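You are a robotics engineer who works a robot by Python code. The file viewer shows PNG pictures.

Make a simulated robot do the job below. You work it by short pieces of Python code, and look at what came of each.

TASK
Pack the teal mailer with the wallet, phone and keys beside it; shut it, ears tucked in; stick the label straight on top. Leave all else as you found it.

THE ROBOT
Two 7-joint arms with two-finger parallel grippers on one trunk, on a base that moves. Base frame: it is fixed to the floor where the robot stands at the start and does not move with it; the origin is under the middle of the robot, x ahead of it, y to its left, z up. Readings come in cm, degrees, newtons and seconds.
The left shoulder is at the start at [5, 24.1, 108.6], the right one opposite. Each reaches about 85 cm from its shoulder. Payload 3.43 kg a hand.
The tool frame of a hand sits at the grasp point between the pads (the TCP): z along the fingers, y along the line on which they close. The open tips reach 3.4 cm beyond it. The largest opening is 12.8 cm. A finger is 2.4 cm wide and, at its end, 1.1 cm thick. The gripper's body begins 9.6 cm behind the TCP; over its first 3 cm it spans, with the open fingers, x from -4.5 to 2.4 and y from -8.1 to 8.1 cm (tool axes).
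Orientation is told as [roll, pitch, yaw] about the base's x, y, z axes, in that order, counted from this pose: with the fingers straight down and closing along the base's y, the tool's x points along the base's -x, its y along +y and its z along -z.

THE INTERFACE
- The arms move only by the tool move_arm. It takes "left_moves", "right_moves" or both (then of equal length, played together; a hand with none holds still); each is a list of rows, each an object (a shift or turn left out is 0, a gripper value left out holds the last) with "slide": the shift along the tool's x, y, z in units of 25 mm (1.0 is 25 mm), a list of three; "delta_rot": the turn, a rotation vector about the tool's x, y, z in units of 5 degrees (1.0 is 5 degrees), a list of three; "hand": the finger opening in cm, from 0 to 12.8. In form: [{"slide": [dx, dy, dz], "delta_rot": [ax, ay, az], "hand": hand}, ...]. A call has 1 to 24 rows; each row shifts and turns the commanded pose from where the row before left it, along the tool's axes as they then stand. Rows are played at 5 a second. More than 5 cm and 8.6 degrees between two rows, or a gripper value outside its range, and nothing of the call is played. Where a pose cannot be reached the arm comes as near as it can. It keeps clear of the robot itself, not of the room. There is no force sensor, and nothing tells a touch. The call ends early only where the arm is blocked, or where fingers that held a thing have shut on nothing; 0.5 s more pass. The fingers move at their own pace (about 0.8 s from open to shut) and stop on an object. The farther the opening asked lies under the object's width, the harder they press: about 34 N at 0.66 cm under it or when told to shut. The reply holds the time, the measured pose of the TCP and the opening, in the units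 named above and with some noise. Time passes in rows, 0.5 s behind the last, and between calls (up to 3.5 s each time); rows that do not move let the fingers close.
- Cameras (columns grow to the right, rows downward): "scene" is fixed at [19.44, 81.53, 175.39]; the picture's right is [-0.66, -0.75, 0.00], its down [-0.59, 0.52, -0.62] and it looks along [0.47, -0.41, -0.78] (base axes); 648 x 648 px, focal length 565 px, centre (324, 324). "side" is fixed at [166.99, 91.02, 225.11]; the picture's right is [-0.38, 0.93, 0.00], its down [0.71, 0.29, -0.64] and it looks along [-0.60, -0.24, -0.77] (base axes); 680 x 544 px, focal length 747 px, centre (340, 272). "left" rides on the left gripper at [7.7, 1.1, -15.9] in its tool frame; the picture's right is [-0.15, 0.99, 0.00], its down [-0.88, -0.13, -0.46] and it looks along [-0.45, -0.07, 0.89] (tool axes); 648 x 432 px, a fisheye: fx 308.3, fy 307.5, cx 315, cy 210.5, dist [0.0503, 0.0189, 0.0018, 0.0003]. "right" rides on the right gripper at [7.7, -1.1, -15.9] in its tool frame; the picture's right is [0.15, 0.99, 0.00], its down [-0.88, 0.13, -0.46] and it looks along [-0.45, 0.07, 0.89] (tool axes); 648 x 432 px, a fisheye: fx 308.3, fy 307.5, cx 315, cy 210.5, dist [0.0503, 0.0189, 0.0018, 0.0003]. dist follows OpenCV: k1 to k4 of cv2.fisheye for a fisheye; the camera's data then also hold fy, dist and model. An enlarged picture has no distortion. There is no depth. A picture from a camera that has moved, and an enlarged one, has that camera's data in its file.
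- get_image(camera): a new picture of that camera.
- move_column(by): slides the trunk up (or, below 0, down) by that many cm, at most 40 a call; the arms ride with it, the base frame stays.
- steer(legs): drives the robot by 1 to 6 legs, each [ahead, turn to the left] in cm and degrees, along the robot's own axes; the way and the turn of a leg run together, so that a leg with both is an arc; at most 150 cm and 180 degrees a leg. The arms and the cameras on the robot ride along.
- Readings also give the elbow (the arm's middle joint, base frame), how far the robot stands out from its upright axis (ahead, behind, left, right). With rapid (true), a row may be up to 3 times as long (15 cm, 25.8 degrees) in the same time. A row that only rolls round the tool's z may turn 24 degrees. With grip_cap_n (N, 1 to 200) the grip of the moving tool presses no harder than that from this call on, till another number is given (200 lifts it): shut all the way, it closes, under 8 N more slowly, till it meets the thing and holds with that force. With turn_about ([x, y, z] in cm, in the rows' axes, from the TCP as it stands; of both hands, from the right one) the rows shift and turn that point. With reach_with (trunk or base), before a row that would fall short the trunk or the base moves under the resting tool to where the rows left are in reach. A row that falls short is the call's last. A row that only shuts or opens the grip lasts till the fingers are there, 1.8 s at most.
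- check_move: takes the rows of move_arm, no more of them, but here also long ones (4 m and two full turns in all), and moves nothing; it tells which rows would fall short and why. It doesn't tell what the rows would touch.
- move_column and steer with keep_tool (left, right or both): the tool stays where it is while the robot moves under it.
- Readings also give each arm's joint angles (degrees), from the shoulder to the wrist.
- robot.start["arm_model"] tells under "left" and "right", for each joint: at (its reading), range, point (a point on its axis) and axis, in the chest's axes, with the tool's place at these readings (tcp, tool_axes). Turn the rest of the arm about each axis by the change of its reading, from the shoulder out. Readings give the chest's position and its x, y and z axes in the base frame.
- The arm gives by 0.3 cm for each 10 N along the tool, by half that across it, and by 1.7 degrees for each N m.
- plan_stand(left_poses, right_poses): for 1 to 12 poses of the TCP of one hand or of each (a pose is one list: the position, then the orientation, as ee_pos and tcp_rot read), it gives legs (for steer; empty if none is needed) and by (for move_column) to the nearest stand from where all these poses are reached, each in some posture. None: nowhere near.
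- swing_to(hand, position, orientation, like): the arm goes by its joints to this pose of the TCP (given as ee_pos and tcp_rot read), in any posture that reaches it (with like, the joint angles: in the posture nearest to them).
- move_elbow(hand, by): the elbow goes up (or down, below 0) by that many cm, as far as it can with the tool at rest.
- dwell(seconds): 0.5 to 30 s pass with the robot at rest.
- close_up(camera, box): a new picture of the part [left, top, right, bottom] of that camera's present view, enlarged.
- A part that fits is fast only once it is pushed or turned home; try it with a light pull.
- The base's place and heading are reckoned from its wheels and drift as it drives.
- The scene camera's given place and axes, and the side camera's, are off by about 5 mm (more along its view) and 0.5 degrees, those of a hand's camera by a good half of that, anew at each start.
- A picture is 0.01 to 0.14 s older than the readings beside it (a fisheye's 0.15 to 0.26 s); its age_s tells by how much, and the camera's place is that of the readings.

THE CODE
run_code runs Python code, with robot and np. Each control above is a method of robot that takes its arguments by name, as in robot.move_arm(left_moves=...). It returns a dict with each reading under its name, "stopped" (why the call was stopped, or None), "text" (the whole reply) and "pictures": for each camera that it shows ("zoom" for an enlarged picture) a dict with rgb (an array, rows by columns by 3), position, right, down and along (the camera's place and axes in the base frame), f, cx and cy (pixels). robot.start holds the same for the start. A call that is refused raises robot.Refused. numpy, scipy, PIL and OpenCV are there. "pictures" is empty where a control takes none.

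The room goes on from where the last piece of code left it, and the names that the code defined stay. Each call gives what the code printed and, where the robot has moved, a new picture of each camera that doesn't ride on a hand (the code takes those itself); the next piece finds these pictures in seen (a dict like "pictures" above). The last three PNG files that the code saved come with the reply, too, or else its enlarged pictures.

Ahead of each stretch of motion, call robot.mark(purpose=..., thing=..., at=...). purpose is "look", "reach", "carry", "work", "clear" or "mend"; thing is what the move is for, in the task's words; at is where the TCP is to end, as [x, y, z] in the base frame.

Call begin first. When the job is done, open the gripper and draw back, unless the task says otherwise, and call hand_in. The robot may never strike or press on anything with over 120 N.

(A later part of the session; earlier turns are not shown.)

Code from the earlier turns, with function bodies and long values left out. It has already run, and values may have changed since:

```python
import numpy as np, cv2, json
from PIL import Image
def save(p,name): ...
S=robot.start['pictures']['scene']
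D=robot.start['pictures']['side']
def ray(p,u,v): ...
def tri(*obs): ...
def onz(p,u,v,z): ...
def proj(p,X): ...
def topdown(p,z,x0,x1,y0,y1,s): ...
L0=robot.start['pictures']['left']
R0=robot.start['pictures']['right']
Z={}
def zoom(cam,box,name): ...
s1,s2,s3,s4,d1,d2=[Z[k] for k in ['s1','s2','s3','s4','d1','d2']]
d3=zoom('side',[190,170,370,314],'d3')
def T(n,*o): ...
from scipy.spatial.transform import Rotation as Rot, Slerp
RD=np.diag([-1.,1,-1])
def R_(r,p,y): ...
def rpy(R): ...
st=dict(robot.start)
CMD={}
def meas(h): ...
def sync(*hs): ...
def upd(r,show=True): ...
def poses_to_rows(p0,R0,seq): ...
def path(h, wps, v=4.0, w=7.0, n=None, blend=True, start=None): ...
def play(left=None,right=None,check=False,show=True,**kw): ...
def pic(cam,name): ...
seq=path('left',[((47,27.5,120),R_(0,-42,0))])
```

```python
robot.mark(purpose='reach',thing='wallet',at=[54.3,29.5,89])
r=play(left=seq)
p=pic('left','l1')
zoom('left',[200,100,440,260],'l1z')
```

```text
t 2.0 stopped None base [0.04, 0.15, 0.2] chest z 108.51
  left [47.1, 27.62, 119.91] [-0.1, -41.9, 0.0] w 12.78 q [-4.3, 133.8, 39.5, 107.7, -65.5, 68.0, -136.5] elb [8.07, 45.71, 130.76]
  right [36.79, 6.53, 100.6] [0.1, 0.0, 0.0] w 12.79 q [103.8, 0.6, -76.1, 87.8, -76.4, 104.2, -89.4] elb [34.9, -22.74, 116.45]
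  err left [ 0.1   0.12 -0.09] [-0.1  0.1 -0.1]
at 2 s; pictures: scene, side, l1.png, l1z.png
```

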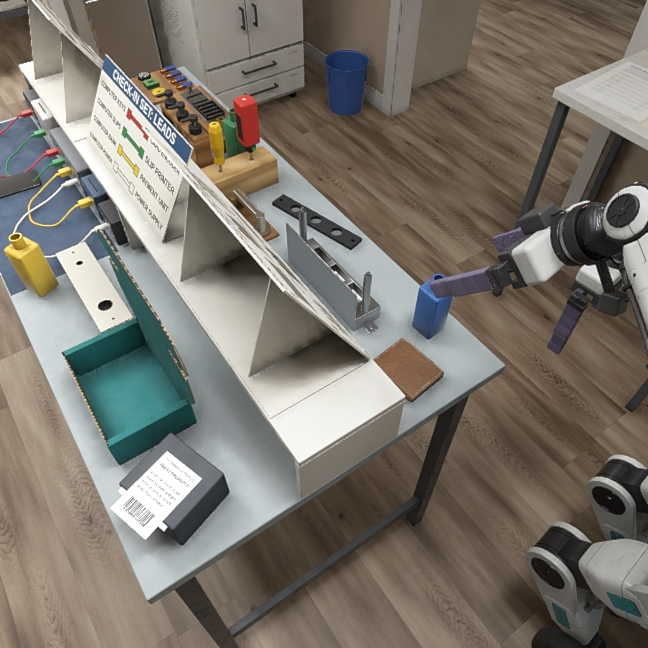

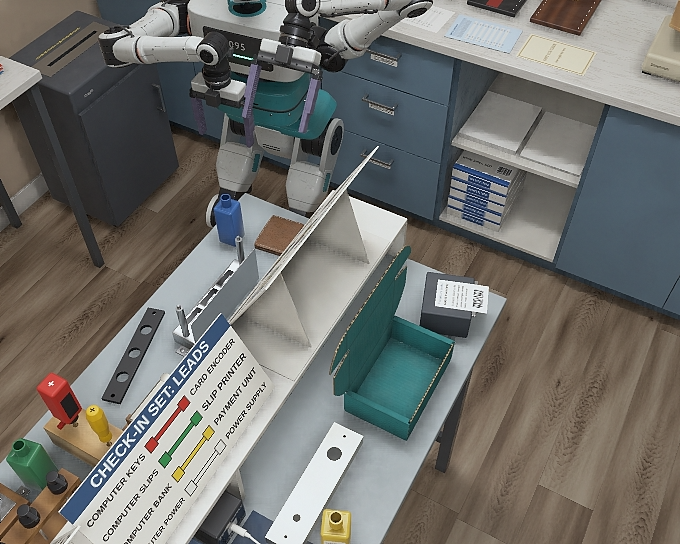

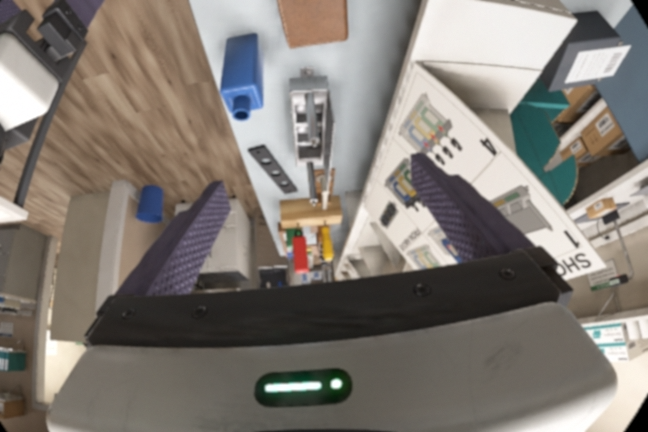

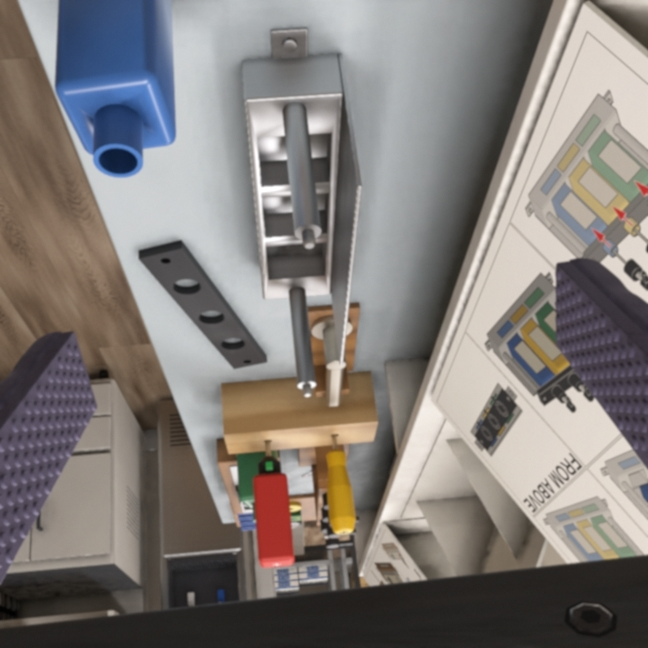

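```python
zoom('left',[275,205,355,285],'a')
zoom('left',[260,0,370,90],'l1w')
zoom('left',[490,0,648,200],'l1b')
```

```text
at 2 s; pictures: a.png, l1w.png, l1b.png
```

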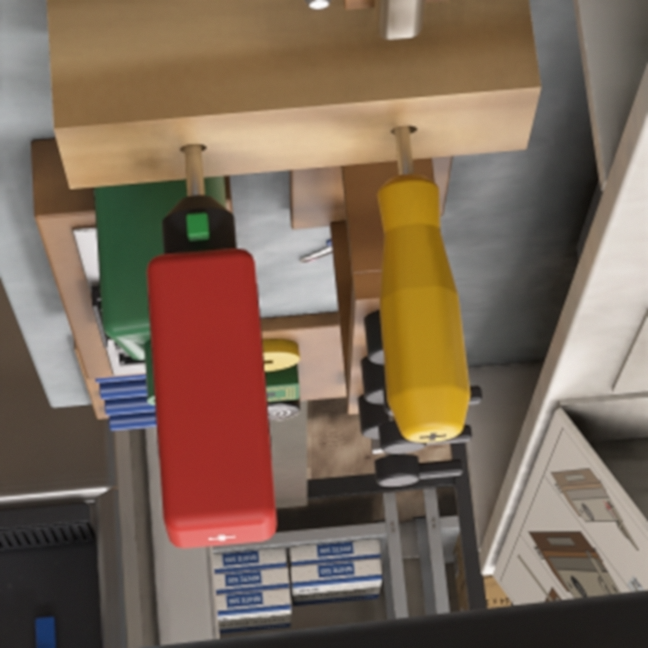

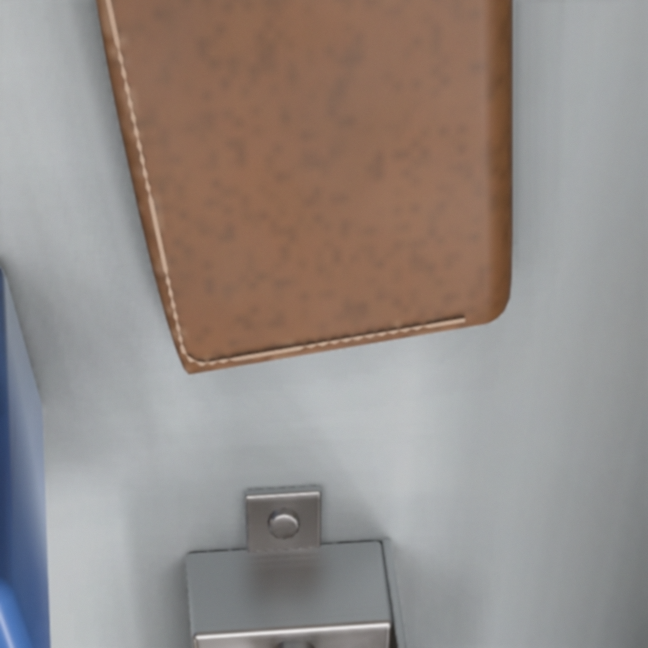

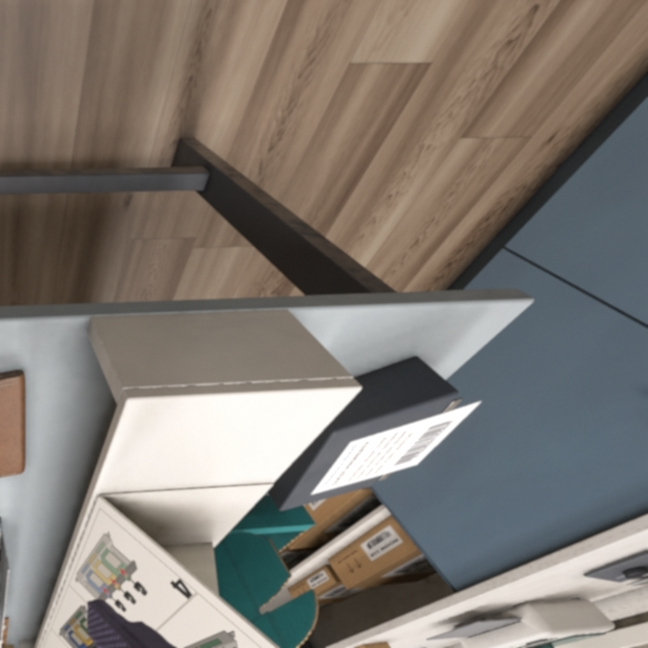

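```python
a=Z['a']
for uv in [(302,260),(332,245),(292,225),(262,315),(335,315),(232,200),(375,320),(400,470)]:
    X=onz(a,*uv,86); print(uv,X,proj(S,X),proj(D,X))
T('wallet c1',(s4,305,107),(d3,244,280),(Z['l1w'],188,373))
T('screw',(s4,124,38),(Z['l1w'],284,525))
for uv in [(188,373),(97,0),(512,0),(511,300),(495,321)]: print(onz(Z['l1w'],*uv,87.2))
zoom('left',[304,226,324,246],'b')
X=onz(a,332,245,86); u,v=proj(S,X)
zoom('scene',[u-25,v-25,u+25,v+25],'c')
```

```text
(302, 260) [170.23  15.72  86.  ] [153.59414536  99.9490674 ] [-91.78360305 698.2244884 ]
(332, 245) [167.88  17.8   86.  ] [151.56784305 105.66122496] [-71.67238105 688.69292878]
(292, 225) [162.89  16.02  86.  ] [165.86911561 110.42385397] [-59.29123967 653.71199329]
(262, 315) [181.63  11.73  86.  ] [145.65510051  80.6338487 ] [-164.31366808  763.73957052]
(335, 315) [183.88  16.27  86.  ] [128.89351259  82.83210372] [-153.15427506  793.1658851 ]
(232, 200) [156.85  13.43  86.  ] [184.84993284 115.76061791] [-47.14939878 612.8088953 ]
(375, 320) [186.42  18.68  86.  ] [117.77468945  82.3175004 ] [-153.87492738  819.47366739]
(400, 470) [237.84  16.14  86.  ] [52.52549734 23.63711853] [-530.59704069 1342.76096047]
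wallet c1 [60.2  25.38 88.29] 1.24
screw [66.42 27.59 87.6 ] 1.03
[62.23 25.11 87.2 ]
[52.68 24.89 87.2 ]
[54.25 34.25 87.2 ]
[61.71 34.23 87.2 ]
[62.26 33.79 87.2 ]
at 2 s; pictures: b.png, c.png
```

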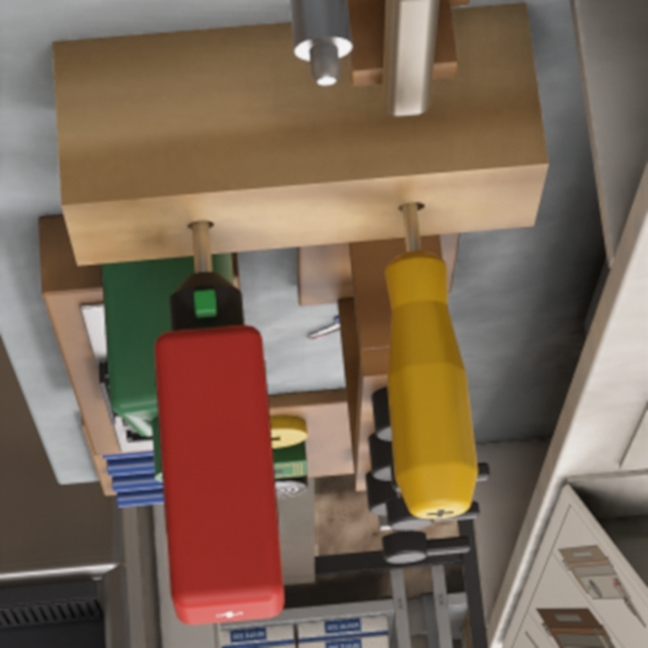

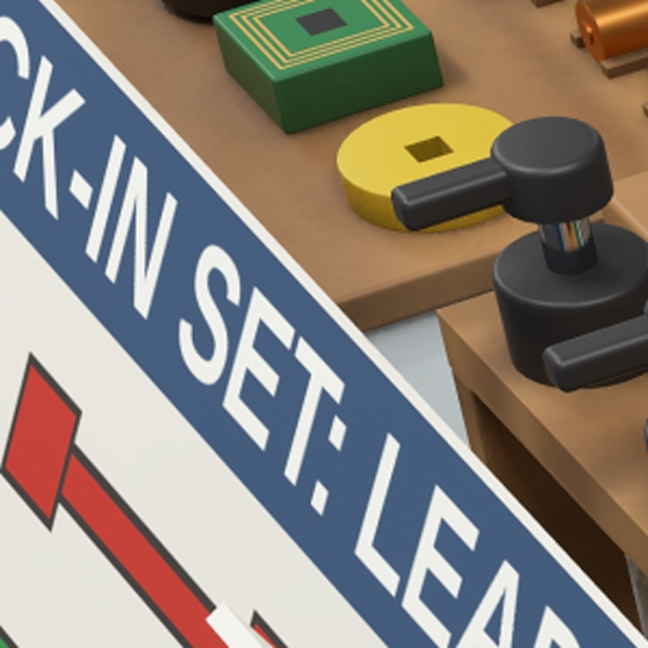

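```python
ims=[robot.close_up(camera='left',box=[304,226,324,246])['pictures']['zoom']['rgb'].astype(float) for i in range(4)]
m=np.mean(ims,0)[280:370,280:370]
Image.fromarray(cv2.resize(m,None,fx=8,fy=8,interpolation=cv2.INTER_CUBIC).clip(0,255).astype('u1')).save('a.png')
print(Z['b']['f'])
zoom('scene',[420,210,620,370],'sg1')
zoom('side',[180,30,330,150],'dg1')
```

```text
2417.3
at 2 s; pictures: a.png, sg1.png, dg1.png
```

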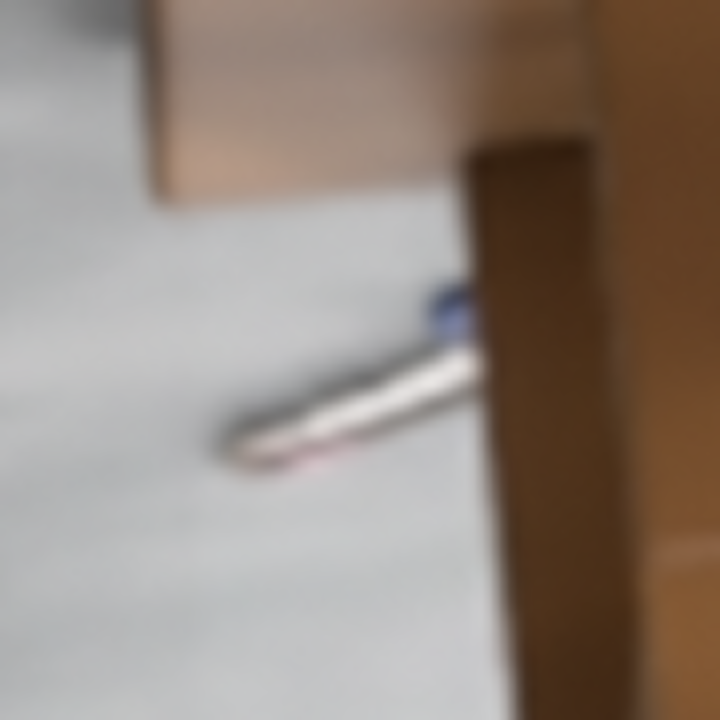

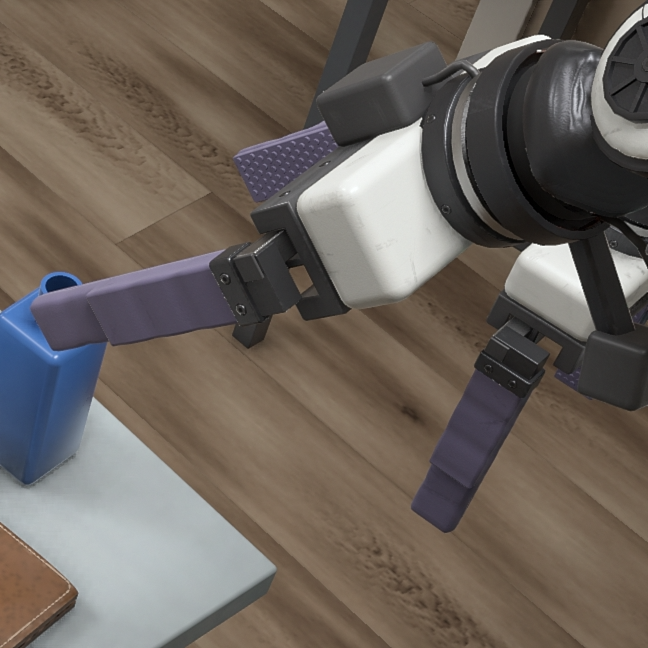

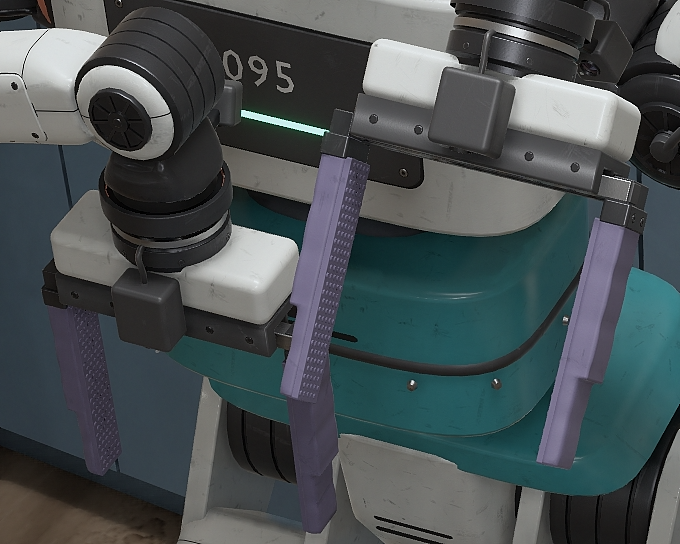

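```python
from scipy.optimize import least_squares
for k,p in Z.items():
    pos=p['position']; p['cam']='scene' if np.allclose(pos,S['position'],atol=.1) else 'side' if np.allclose(pos,D['position'],atol=.1) else 'left'
S['cam']='scene';D['cam']='side';L0['cam']='left';R0['cam']='right'
def zoom(cam,box,name):
    r=robot.close_up(camera=cam,box=[int(b) for b in box]); p=r['pictures']['zoom']; p['cam']=cam; Z[name]=p; save(p,name+'.png'); return p
def pic(cam,name):
    p=robot.get_image(camera=cam)['pictures'][cam]; p['cam']=cam; Z[name]=p; save(p,name+'.png'); return p
def cor(p,e):
    A=np.stack([p['right'],p['down'],p['along']],1); B=A@Rot.from_rotvec(np.radians(e[3:6])).as_matrix()
    q=dict(p); q['position']=p['position']+A@e[:3]; q['right'],q['down'],q['along']=B.T; return q
def tp(h,x): p,R=meas(h); return p+R@np.array(x,float)
sg1,dg1,l1w,l1b,l1z=[Z[k] for k in ['sg1','dg1','l1w','l1b','l1z']]
known=[(dg1,(281,393),tp('left',(-1.2,-7.45,3.4))),(dg1,(299,399),tp('left',(-1.2,-6.4,3.4))),(dg1,(537,461),tp('left',(-1.2,6.4,3.4))),(dg1,(563,468),tp('left',(-1.2,7.45,3.4))),
(sg1,(233,157),tp('left',(-1.2,-6.4,3.4))),(sg1,(254,202),tp('left',(1.2,-6.4,3.4))),(sg1,(33,308),tp('left',(-1.2,7.45,3.4))),(sg1,(54,351),tp('left',(1.2,7.45,3.4))),
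(sg1,(411,511),tp('right',(-1.2,7.45,3.4))),(sg1,(449,533),tp('right',(1.2,7.45,3.4))),
(dg1,(303,528),tp('right',(-1.2,6.4,3.4))),(dg1,(322,534),tp('right',(-1.2,7.45,3.4))),(dg1,(86,470),tp('right',(-1.2,-7.45,3.4))),(dg1,(102,476),tp('right',(-1.2,-6.4,3.4)))]
for p,uv,X in known: print(p['cam'],uv,(proj(p,X)-uv).round(1))
tracks={'lTL':[(s3,312,121),(d2,294,322),(l1b,311,494)],'lTR':[(s3,471,249),(d2,309,202),(l1b,350,442)],'lBL':[(s3,47,385),(d2,530,355),(l1b,416,464)],'lBR':[(s3,211,531),(d2,538,234),(l1b,481,401)],
'w1':[(s4,305,107),(d3,244,280),(l1w,188,373)],'w2':[(s4,553,309),(d3,314,171)],'stitch':[(s4,150,233),(l1w,466,320)],'screw':[(s4,124,38),(l1w,284,525)],
'tabL':[(S,147,598),(d2,620,288),(l1b,534,299)],'tabR':[(S,505,366),(d3,208,87)],'risR':[(s4,326,452),(d3,541,77),(l1b,124,398)],
'b1':[(s1,248,502),(d1,634,98)],'b2':[(s1,50,96),(d1,427,471)],'b3':[(s1,300,585),(d1,617,178)],'du1':[(s2,169,162),(d1,86,262)],'du2':[(s1,596,221),(d2,166,140)],
'bottle':[(S,439,279),(d3,134,102),(l1z,118,159)],'plate':[(s4,79,40),(l1w,322,545)]}
cams=['scene','side','left','right']
def BA(known,tracks):
    names=list(tracks); X0=np.array([tri(*tracks[n])[0] for n in names])
    sig=np.array([[.5,.5,.9,.5,.5,.5]]*2+[[.25,.25,.35,.3,.3,.3]]*2)*.7
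    def res(x):
        E=dict(zip(cams,x[:24].reshape(4,6)));X=x[24:].reshape(-1,3);r=[(x[:24]/sig.ravel())]
        for p,uv,K in known: r.append((proj(cor(p,E[p['cam']]),K)-uv)/3.5)
        for n,Xi in zip(names,X):
            for p,u,v in tracks[n]: r.append((proj(cor(p,E[p['cam']]),Xi)-(u,v))/1.5)
        return np.concatenate(r)
    s=least_squares(res,np.r_[np.zeros(24),X0.ravel()],loss='soft_l1')
    print('rms',np.sqrt(np.mean(s.fun[24:]**2)).round(2),'max',np.abs(s.fun[24:]).max().round(1))
    return dict(zip(cams,s.x[:24].reshape(4,6))),dict(zip(names,s.x[24:].reshape(-1,3)))
E,PX=BA(known,tracks)
for k in E: print(k,E[k].round(2))
for k in PX: print(k,PX[k].round(2))
```

```text
side (281, 393) [ 9.  11.5]
side (299, 399) [ 9.9 10.6]
side (537, 461) [ 7.1 11.9]
side (563, 468) [ 0.8 10.1]
scene (233, 157) [ -3.5 -16.7]
scene (254, 202) [ -1.5 -15.9]
scene (33, 308) [ -7.1 -21.6]
scene (54, 351) [ -2.3 -16.2]
scene (411, 511) [ -3.  -19.4]
scene (449, 533) [ -2.5 -14.1]
side (303, 528) [ 7.2 13.7]
side (322, 534) [ 4.7 12.3]
side (86, 470) [10.8 12.9]
side (102, 476) [10.7 11.3]
rms 0.44 max 2.0
scene [ 0.05 -0.17  0.06  0.44 -0.11 -0.04]
side [-0.   -0.06  0.1  -0.21  0.12  0.03]
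left [ 0.04 -0.13 -0.37  0.93 -0.16  0.  ]
right [ 0.  0. -0. -0. -0.  0.]
lTL [66.43 73.11 93.66]
lTR [58.97 71.59 93.69]
lBL [64.08 84.29 93.66]
lBR [56.6  82.71 93.63]
w1 [60.33 25.29 87.78]
w2 [49.54 25.23 87.68]
stitch [59.97 32.92 88.07]
screw [66.94 27.12 86.69]
tabL [52.23 87.07 86.11]
tabR [43.38 13.98 85.86]
risR [46.54 40.66 99.27]
b1 [73.69 79.81 93.31]
b2 [95.93 77.1  93.42]
b3 [73.65 79.84 86.43]
du1 [ 98.64  62.32 105.52]
du2 [ 67.48  66.03 105.34]
bottle [ 59.32  18.43 100.49]
plate [68.01 28.23 86.59]
at 2 s; pictures: none, as the robot has not moved
```

```python
p2=pic('left','l1again'); print(p2['age_s'],Z['l1']['age_s'],l1w.get('age_s'),p2['position'],Z['l1']['position'],l1w['position'])
g=lambda p:cv2.cvtColor(p['rgb'],cv2.COLOR_RGB2GRAY).astype('f4')
print(cv2.phaseCorrelate(g(Z['l1'])[20:270,235:400],g(p2)[20:270,235:400]))
lf=zoom('left',[190,120,450,230],'lf'); rf=zoom('right',[190,120,450,230],'rf')
for p,h in ((lf,'left'),(rf,'right')):
    for x in (-1.2,1.2):
        for y in (-6.39,6.39): print(h,x,y,proj(p,tp(h,(x,y,3.4))).round(1),proj(cor(p,E[h]),tp(h,(x,y,3.4))).round(1))
```

```text
0.198 0.198 0.198 [ 30.54  28.62 126.77] [ 30.54  28.62 126.77] [ 30.54  28.62 126.77]
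((-2.709810574685889e-05, 0.020315258561154792), 1.012402894973755)
left -1.2 -6.39 [116.4 410.9] [120.5 426.7]
left -1.2 6.39 [534.9 354.2] [531.6 371.2]
left 1.2 -6.39 [ 94.3 338.7] [ 99.3 356.2]
left 1.2 6.39 [534.5 275.9] [530.6 294.9]
right -1.2 -6.39 [ 90.7 360.7] [ 90.7 360.7]
right -1.2 6.39 [514.2 417.4] [514.2 417.4]
right 1.2 -6.39 [ 91.2 281.7] [ 91.2 281.7]
right 1.2 6.39 [537.  344.5] [537.  344.5]
at 2 s; pictures: l1again.png, lf.png, rf.png
```

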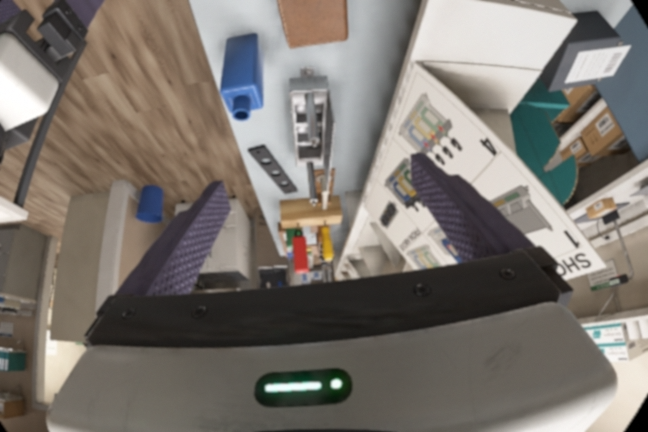

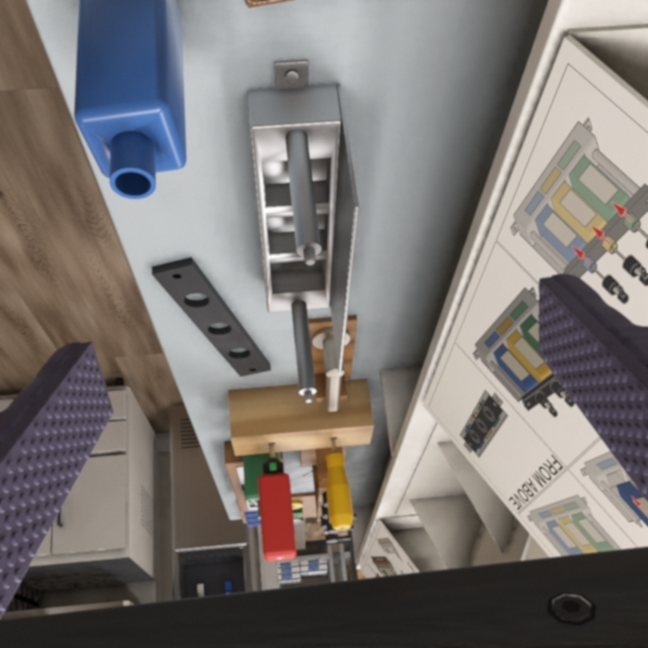

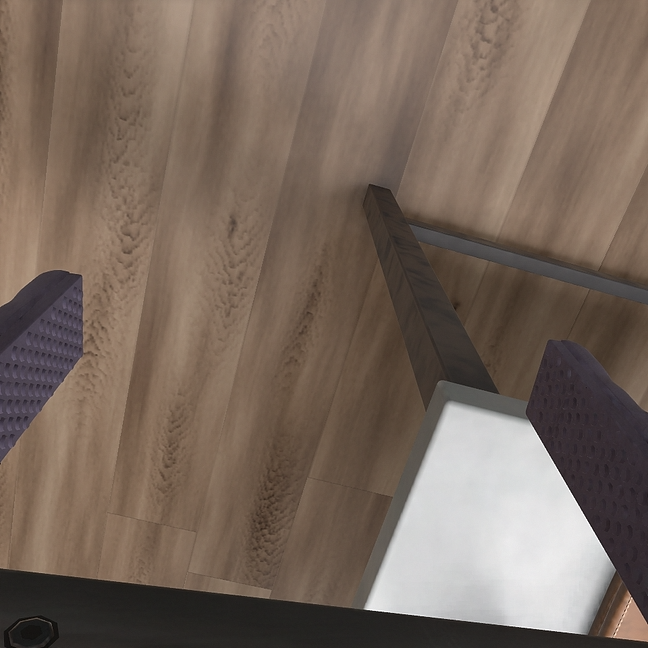

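```python
def hold(seq,n=1,g=None): return seq+[(seq[-1][0],seq[-1][1],g)]*n
seq=hold(path('left',[((52.7,29.7,98),R_(0,-12,0.5),11.6)]),1)
r=play(left=seq)
p=pic('left','l2'); l2=zoom('left',[150,20,480,270],'l2z')
```

```text
t 3.9 stopped None base [0.04, 0.15, 0.2] chest z 108.73
  left [53.08, 29.64, 98.0] [0.2, -12.1, 0.5] w 11.6 q [-42.6, 137.1, 43.2, 92.4, -64.3, 70.1, -145.2] elb [22.09, 44.08, 125.06]
  right [36.78, 6.53, 100.59] [0.1, 0.0, 0.0] w 12.79 q [103.7, 0.6, -76.1, 87.9, -76.5, 104.1, -89.3] elb [34.9, -22.74, 116.45]
  err left [ 0.38 -0.06  0.  ] [ 0.2 -0.1  0. ]
at 4 s; pictures: scene, side, l2.png, l2z.png
```

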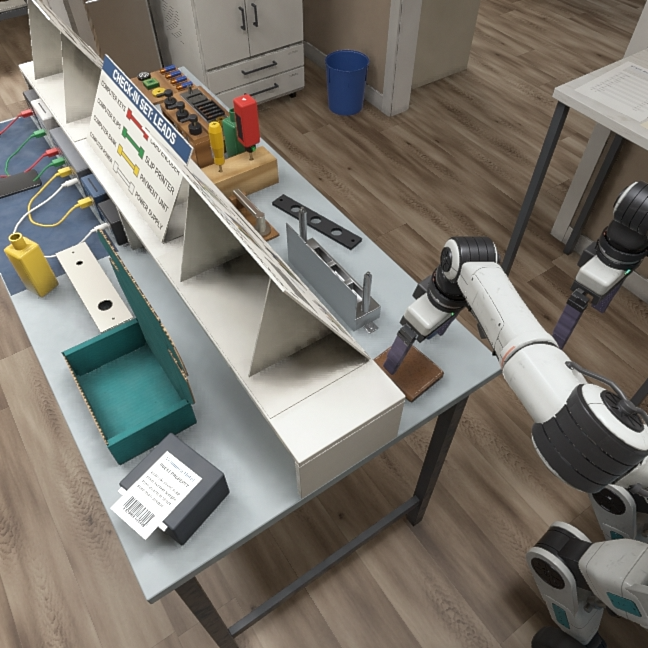

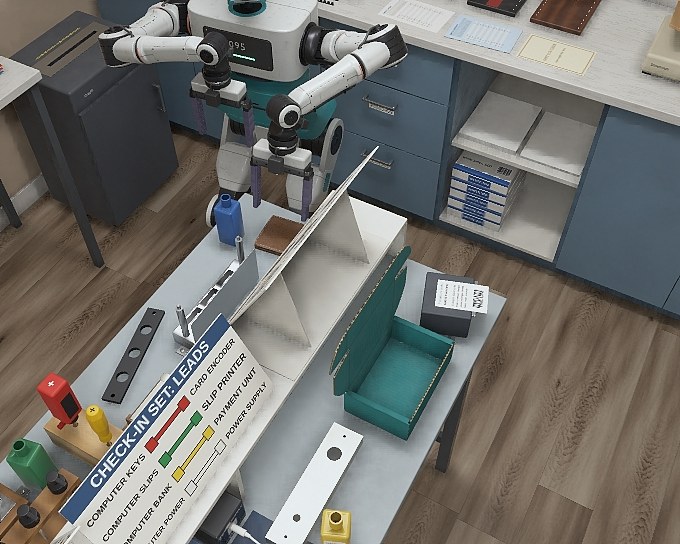

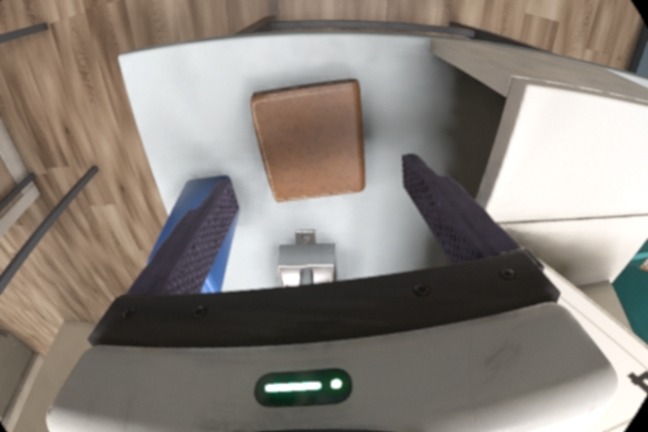

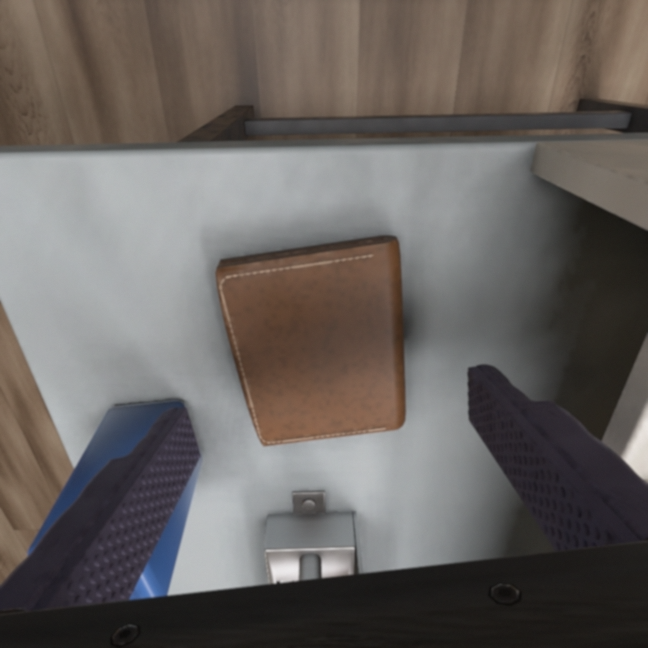

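```python
for uv in [(263,445),(217,272),(399,243),(406,428)]: print(onz(l2,*uv,87.8))
C=lambda p:cor(p,E[p['cam']])
print(tri((C(s4),305,107),(C(d3),244,280),(l2,263,445)),tri((C(s4),553,309),(C(d3),314,171),(l2,217,272)),tri((C(S),505,366),(C(d3),208,87),(Z['l2'],119,56)))
print(tri((C(s4),150,233),(l2,386,428)),tri((C(s4),383,436),(l2,373,255)))
```

```text
[59.86 25.3  87.8 ]
[49.32 25.35 87.8 ]
[49.27 34.06 87.8 ]
[59.97 34.05 87.8 ]
(array([60.22, 25.23, 87.57]), np.float64(0.17)) (array([49.48, 25.25, 87.61]), np.float64(0.11)) (array([43.31, 14.03, 85.76]), np.float64(0.16))
(array([59.98, 32.83, 87.72]), np.float64(0.12)) (array([49.74, 32.82, 87.8 ]), np.float64(0.11))
at 4 s; pictures: none, as the robot has not moved
```

```python
sync('left')
seq=path('left',[((54.25,29.7,89.8),R_(0,-12,0.3))],v=3)
seq=hold(hold(seq,1),1,0.0)
r=play(left=seq,grip_cap_n=20)
print(r['text'])
if 8<st['left_gripper_width']<10:
    robot.mark(purpose='carry',thing='wallet',at=[84,71,90])
    r=upd(robot.move_column(by=13)); sync()
p=pic('left','l3')
```

```text
t 9.3 stopped None base [0.04, 0.15, 0.2] chest z 108.73
  left [53.83, 29.82, 89.79] [-0.1, -12.0, 0.5] w 0.07 q [-50.7, 137.9, 39.7, 93.6, -68.9, 59.5, -142.8] elb [24.46, 43.86, 122.39]
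  right [36.8, 6.53, 100.59] [0.1, 0.0, -0.1] w 12.79 q [103.7, 0.6, -76.1, 87.9, -76.4, 104.1, -89.3] elb [34.9, -22.74, 116.45]
  err left [-0.42  0.12 -0.01] [-0.1 -0.   0.2]
t: 9.3
left_ee_pos: [53.83, 29.82, 89.79]
left_tcp_rot: [-0.1, -12.0, 0.5]
left_gripper_width: 0.07
left_joint angles: [-50.7, 137.9, 39.7, 93.6, -68.9, 59.5, -142.8]
left_elbow: [24.46, 43.86, 122.39]
right_ee_pos: [36.8, 6.53, 100.59]
right_tcp_rot: [0.1, 0.0, -0.1]
right_gripper_width: 12.79
right_joint angles: [103.7, 0.6, -76.1, 87.9, -76.4, 104.1, -89.3]
right_elbow: [34.9, -22.74, 116.45]
left joints allow a turn about the tool's z of: [30.0, -320.0]
trunk travel left (down, up): [-25.8, 14.4]
robot x, y, heading: [0.04, 0.15, 0.2]
stands out: [56.3, 28.0, 51.4, 29.5]
chest position: [0.01, 0.01, 108.73]
chest axes: [[1.0, 0.0, 0.0], [0.0, 1.0, 0.0], [0.0, 0.0, 1.0]]
at 9 s; pictures: scene, side, l3.png
```

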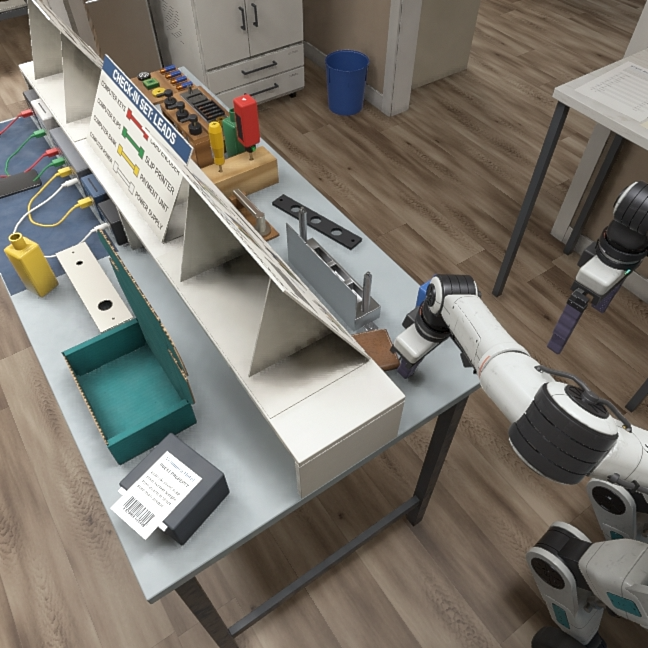

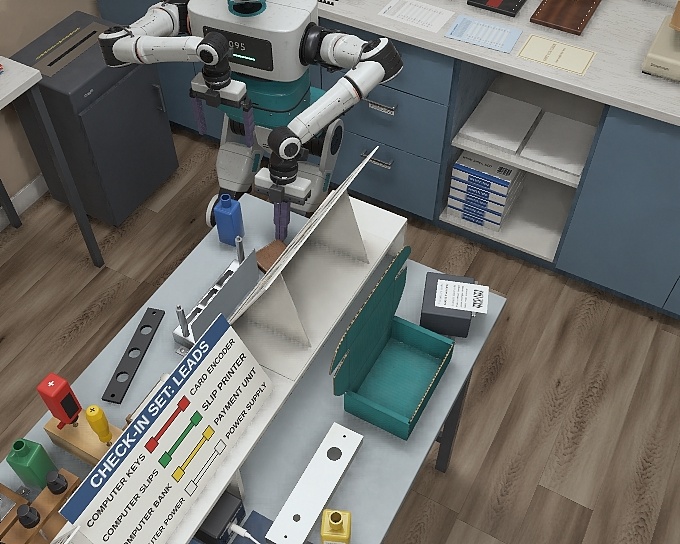

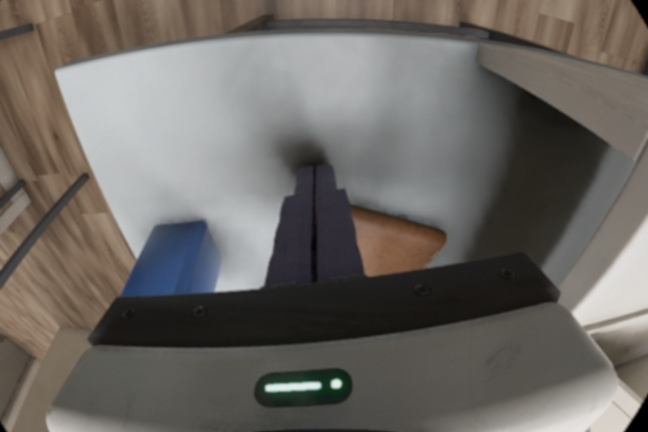

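```python
zoom('scene',[330,290,440,400],'s5')
zoom('side',[205,190,320,282],'d5')
zoom('left',[230,130,470,300],'l5')
```

```text
at 9 s; pictures: s5.png, d5.png, l5.png
```

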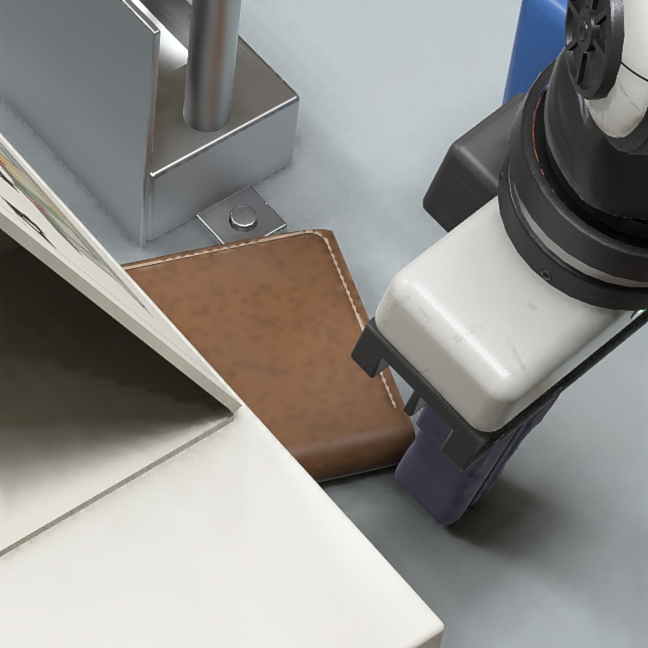

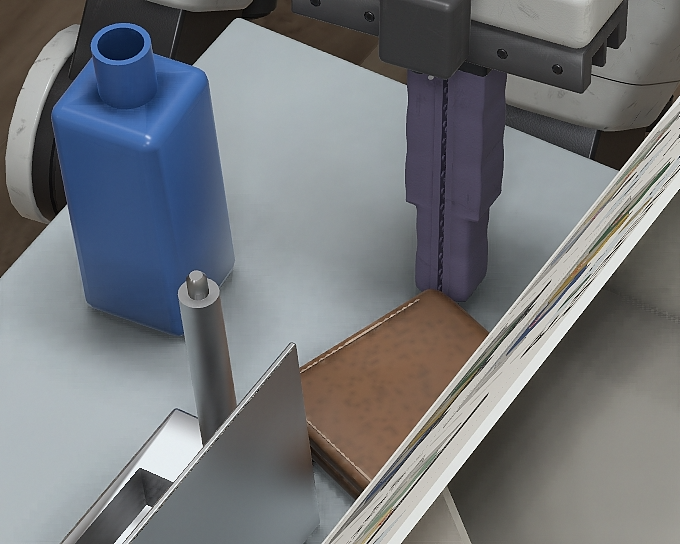

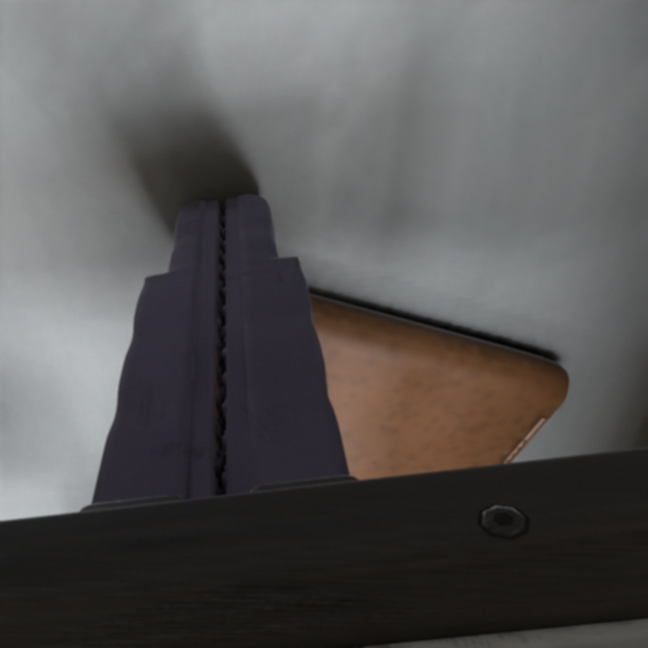

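```python
s5,d5,l5=Z['s5'],Z['d5'],Z['l5']
E['left']=np.zeros(6)
for uv in [(330,230),(124,265),(404,408),(412,436),(310,468)]: print(onz(C(s5),*uv,87.7))
for uv in [(562,360),(312,288)]: print('bottom',onz(l5,*uv,85.9))
for uv in [(545,420),(510,461)]: print('st',onz(l5,*uv,87.7))
print('st',onz(C(s5),395,407,87.7))
print('plate top',tri((C(s5),157,28),(C(d5),294,343)),'plate bot',onz(C(s5),144,244,85.9),'base top',onz(C(s5),298,96,89.5))
print('pin',tri((C(S),368,273),(C(d5),196,277)))
print('sign bottom',onz(C(s5),240,408,99.5),'sign top',tri((C(D),378,146),(Z['l1'],606,267)))
print('bottle',tri((C(S),439,279),(C(d5),121,44)), [onz(C(s4),*uv,85.9) for uv in [(364,42),(462,122),(552,60)]])
```

```text
[64.01 25.95 87.7 ]
[67.51 32.17 87.7 ]
[57.25 29.4  87.7 ]
[56.31 30.   87.7 ]
[57.6  33.34 87.7 ]
bottom [61.18 39.97 85.9 ]
bottom [56.99 32.17 85.9 ]
st [61.89 38.89 87.7 ]
st [63.7 38.  87.7]
st [57.47 29.59 87.7 ]
plate top (array([68.61, 30.26, 97.11]), np.float64(0.07)) plate bot [68.71 30.03 85.9 ] base top [67.94 23.73 89.5 ]
pin (array([ 69.31,  26.79, 100.09]), np.float64(0.01))
sign bottom [55.21 39.83 99.5 ] sign top (array([ 57.26,  55.07, 126.49]), np.float64(0.12))
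bottle (array([ 59.39,  18.41, 100.44]), np.float64(0.0)) [array([61.81, 20.53, 85.9 ]), array([57.24, 20.59, 85.9 ]), array([57.  , 16.27, 85.9 ])]
at 9 s; pictures: none, as the robot has not moved
```

```python
def tcp_for(pt,R,off): return np.array(pt,float)-R@np.array(off,float)
Rw=R_(0,-12,20); off=(1.2,0,3.4)
sync('left'); p0=CMD['left'][0]
seq=path('left',[(p0+(-0.3,0,3.2),R_(0,-12,4)),(tcp_for((61.2,30.7,89.4),Rw,off),Rw),(tcp_for((61.3,30.7,87.55),Rw,off),Rw)],v=2.2)
seq=hold(seq,1)
seq+=path('left',[(tcp_for((55.3,29.2,87.55),Rw,off),Rw)],v=1.3,start=seq[-1][:2])
robot.mark(purpose='mend',thing='wallet',at=seq[-1][0].round(1).tolist())
r=play(left=seq,check=True)
if 'every row' in r['text']:
    r=play(left=hold(seq,1),grip_cap_n=200)
    zoom('scene',[345,300,465,420],'s6'); zoom('side',[215,190,330,282],'d6'); zoom('left',[180,40,460,290],'l6')
```

```text
every row is in reach
t 12.7 stopped None base [0.04, 0.15, 0.2] chest z 108.68
  left [55.91, 29.17, 91.36] [-0.1, -12.2, 19.9] w 0.07 q [-56.5, 140.0, 49.5, 87.8, -74.1, 68.4, -121.6] elb [26.18, 42.52, 121.22]
  right [36.79, 6.51, 100.6] [0.1, 0.0, -0.1] w 12.79 q [103.7, 0.6, -76.1, 87.8, -76.4, 104.2, -89.4] elb [34.9, -22.74, 116.45]
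  err left [ 0.17 -0.19  0.23] [-0.  -0.2 -0.1]
at 13 s; pictures: scene, side, s6.png, d6.png, l6.png
```

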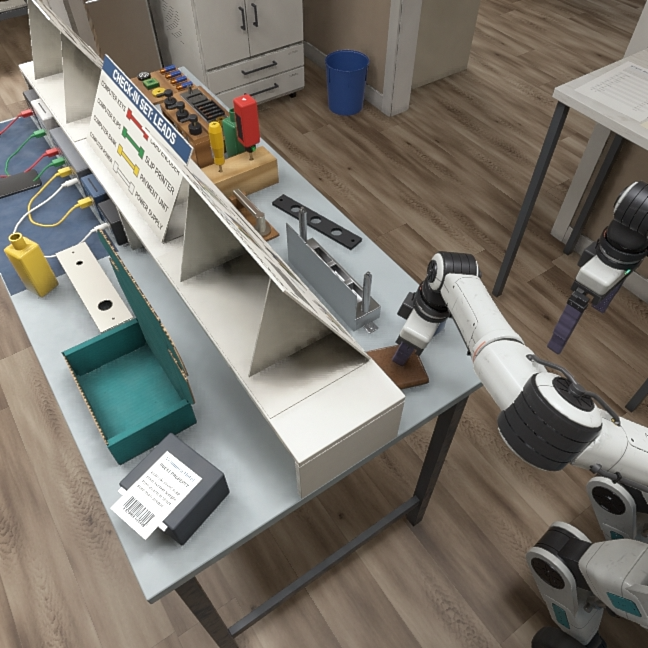

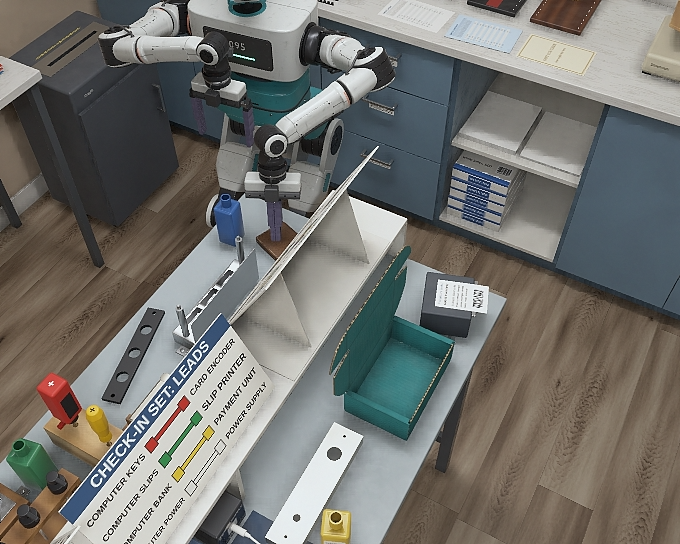

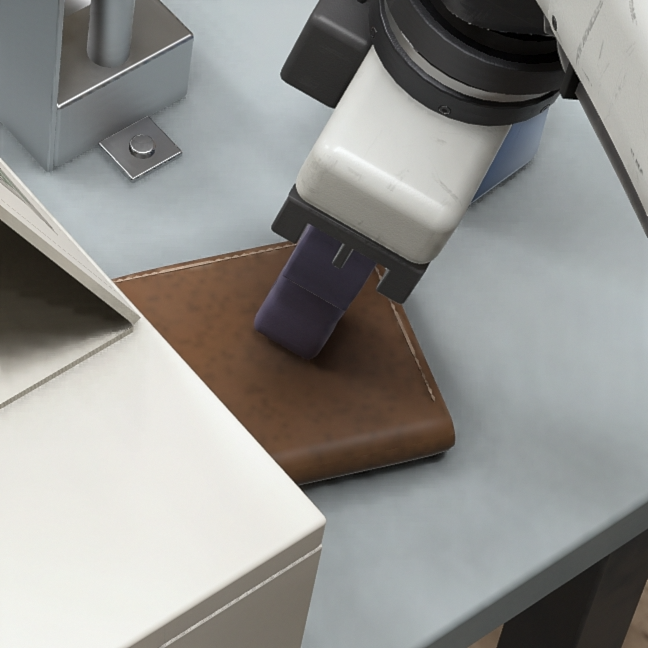

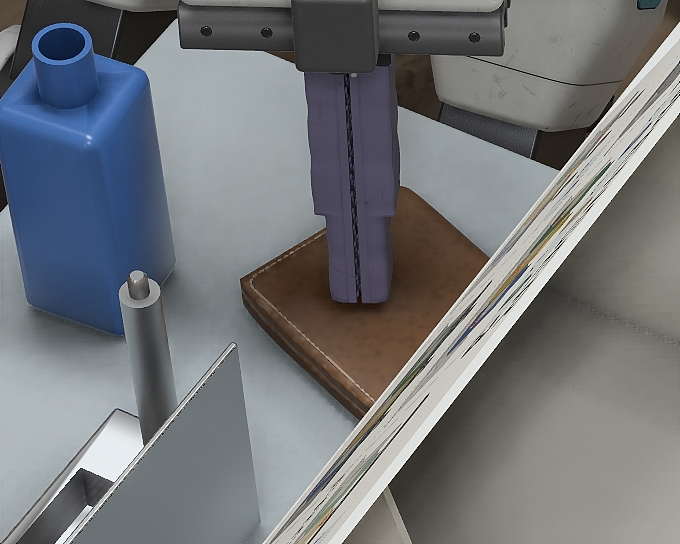

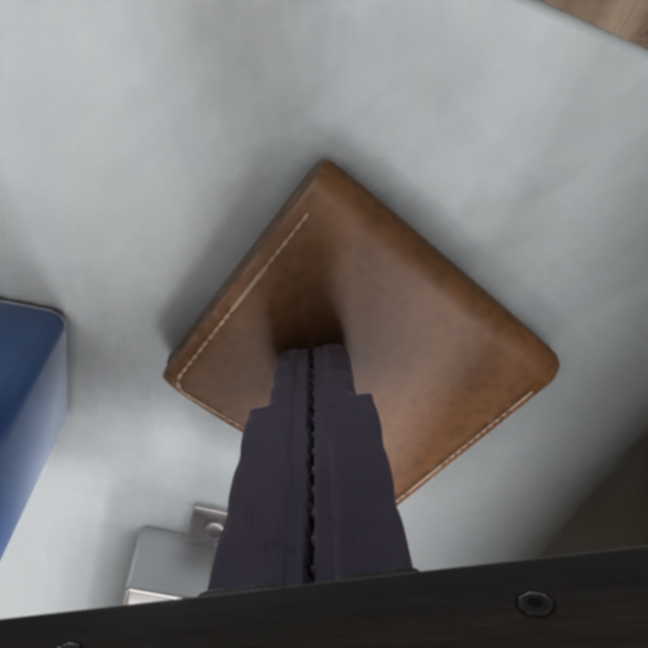

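```python
s6,d6,l6=Z['s6'],Z['d6'],Z['l6']
a1=onz(l6,307,213,87.75);a2=onz(l6,532,392,87.75);A=onz(l6,164,375,87.7)
print(a1,a2,A,np.degrees(np.arctan2(*(a2-a1)[[1,0]])))
print(onz(C(s6),433,400,87.75),onz(C(d6),241,279,87.7))
dl=(a2-a1)/np.linalg.norm(a2-a1); ds=np.array([-dl[1],dl[0],0]); cen=A+5.35*dl+4.4*ds; print(cen)
yw=np.degrees(np.arctan2(dl[1],dl[0])); Rg=R_(0,-8,yw)
g=tcp_for((cen[0]+.1,cen[1],86.35),Rg,(0,0,3.4)); print(g)
p0=CMD['left'][0]
seq=path('left',[(p0+(0,0,1.5),R_(0,-12,25),None),(g+(0,0,4),Rg,11.4),(g,Rg)],v=2,w=8)
r=play(left=seq,check=True); print(len(seq))
```

```text
[51.12 28.17 87.75] [55.77 37.25 87.75] [57.44 24.49 87.7 ] 62.882354318019196
[51.59 28.16 87.75] [58.07 24.53 87.7 ]
[55.96231306 31.25749151 87.7       ]
[55.84662471 30.83631941 89.71691143]
every row is in reach
9
at 13 s; pictures: scene, side
```

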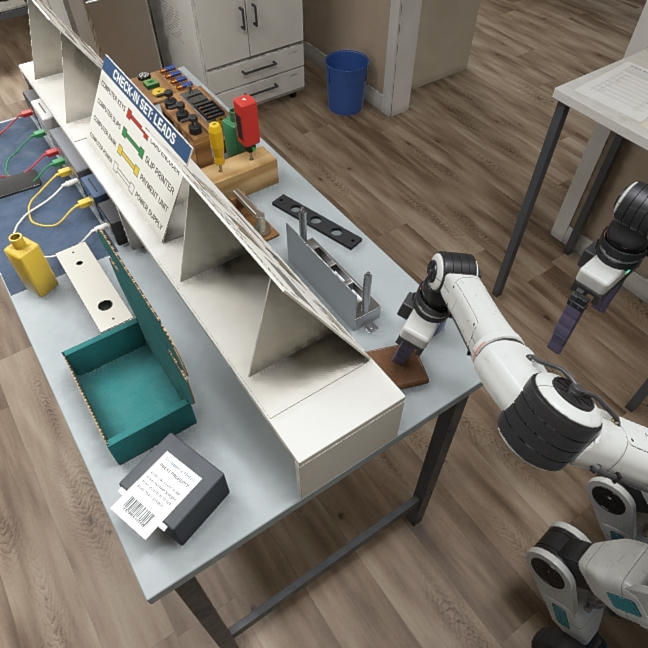

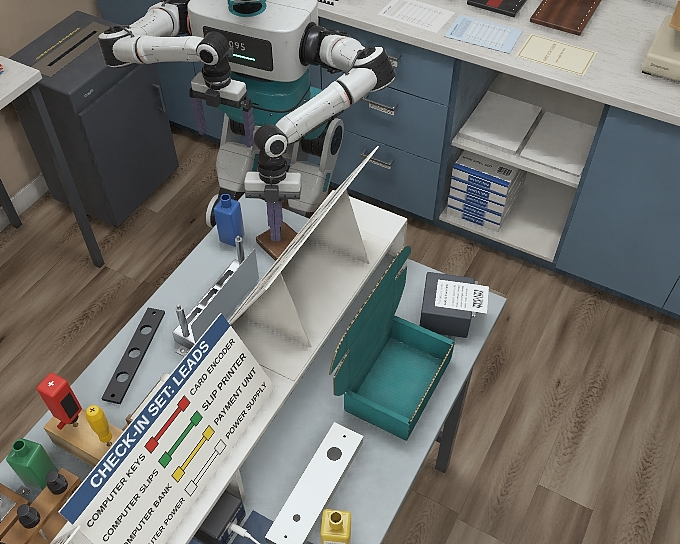

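```python
g=g+(0.15,0.1,0)
seq=path('left',[(p0+(0,0,1.5),R_(0,-12,25),None),(g+(0,0,4),Rg,11.4),(g,Rg)],v=2,w=6)
robot.mark(purpose='reach',thing='wallet',at=g.round(1).tolist())
r=play(left=hold(seq,1))
pa=zoom('left',[180,40,460,290],'l7a')
r=play(left=[(*CMD['left'],8.2)])
pb=zoom('left',[180,40,460,290],'l7b'); zoom('side',[215,190,330,282],'d7')
```

```text
t 15.5 stopped None base [0.04, 0.15, 0.2] chest z 108.69
  left [55.95, 30.97, 89.81] [0.2, -7.7, 62.8] w 11.38 q [-59.6, 145.3, 46.7, 77.7, -67.4, 74.0, -86.1] elb [28.68, 40.48, 120.51]
  right [36.8, 6.55, 100.6] [0.1, 0.0, -0.1] w 12.79 q [103.7, 0.6, -76.1, 87.8, -76.4, 104.2, -89.4] elb [34.9, -22.74, 116.45]
  err left [-0.05  0.03  0.09] [-0.2  0.3 -0.1]
t 16.2 stopped None base [0.04, 0.15, 0.2] chest z 108.69
  left [55.95, 30.96, 89.82] [0.2, -7.7, 62.8] w 8.79 q [-59.6, 145.3, 46.6, 77.7, -67.4, 74.0, -86.1] elb [28.68, 40.48, 120.51]
  right [36.8, 6.52, 100.59] [0.1, 0.0, -0.1] w 12.79 q [103.7, 0.6, -76.1, 87.8, -76.4, 104.2, -89.4] elb [34.9, -22.74, 116.45]
  err left [-0.05  0.02  0.1 ] [-0.2  0.3 -0.1]
at 16 s; pictures: scene, side, l7a.png, l7b.png, d7.png
```

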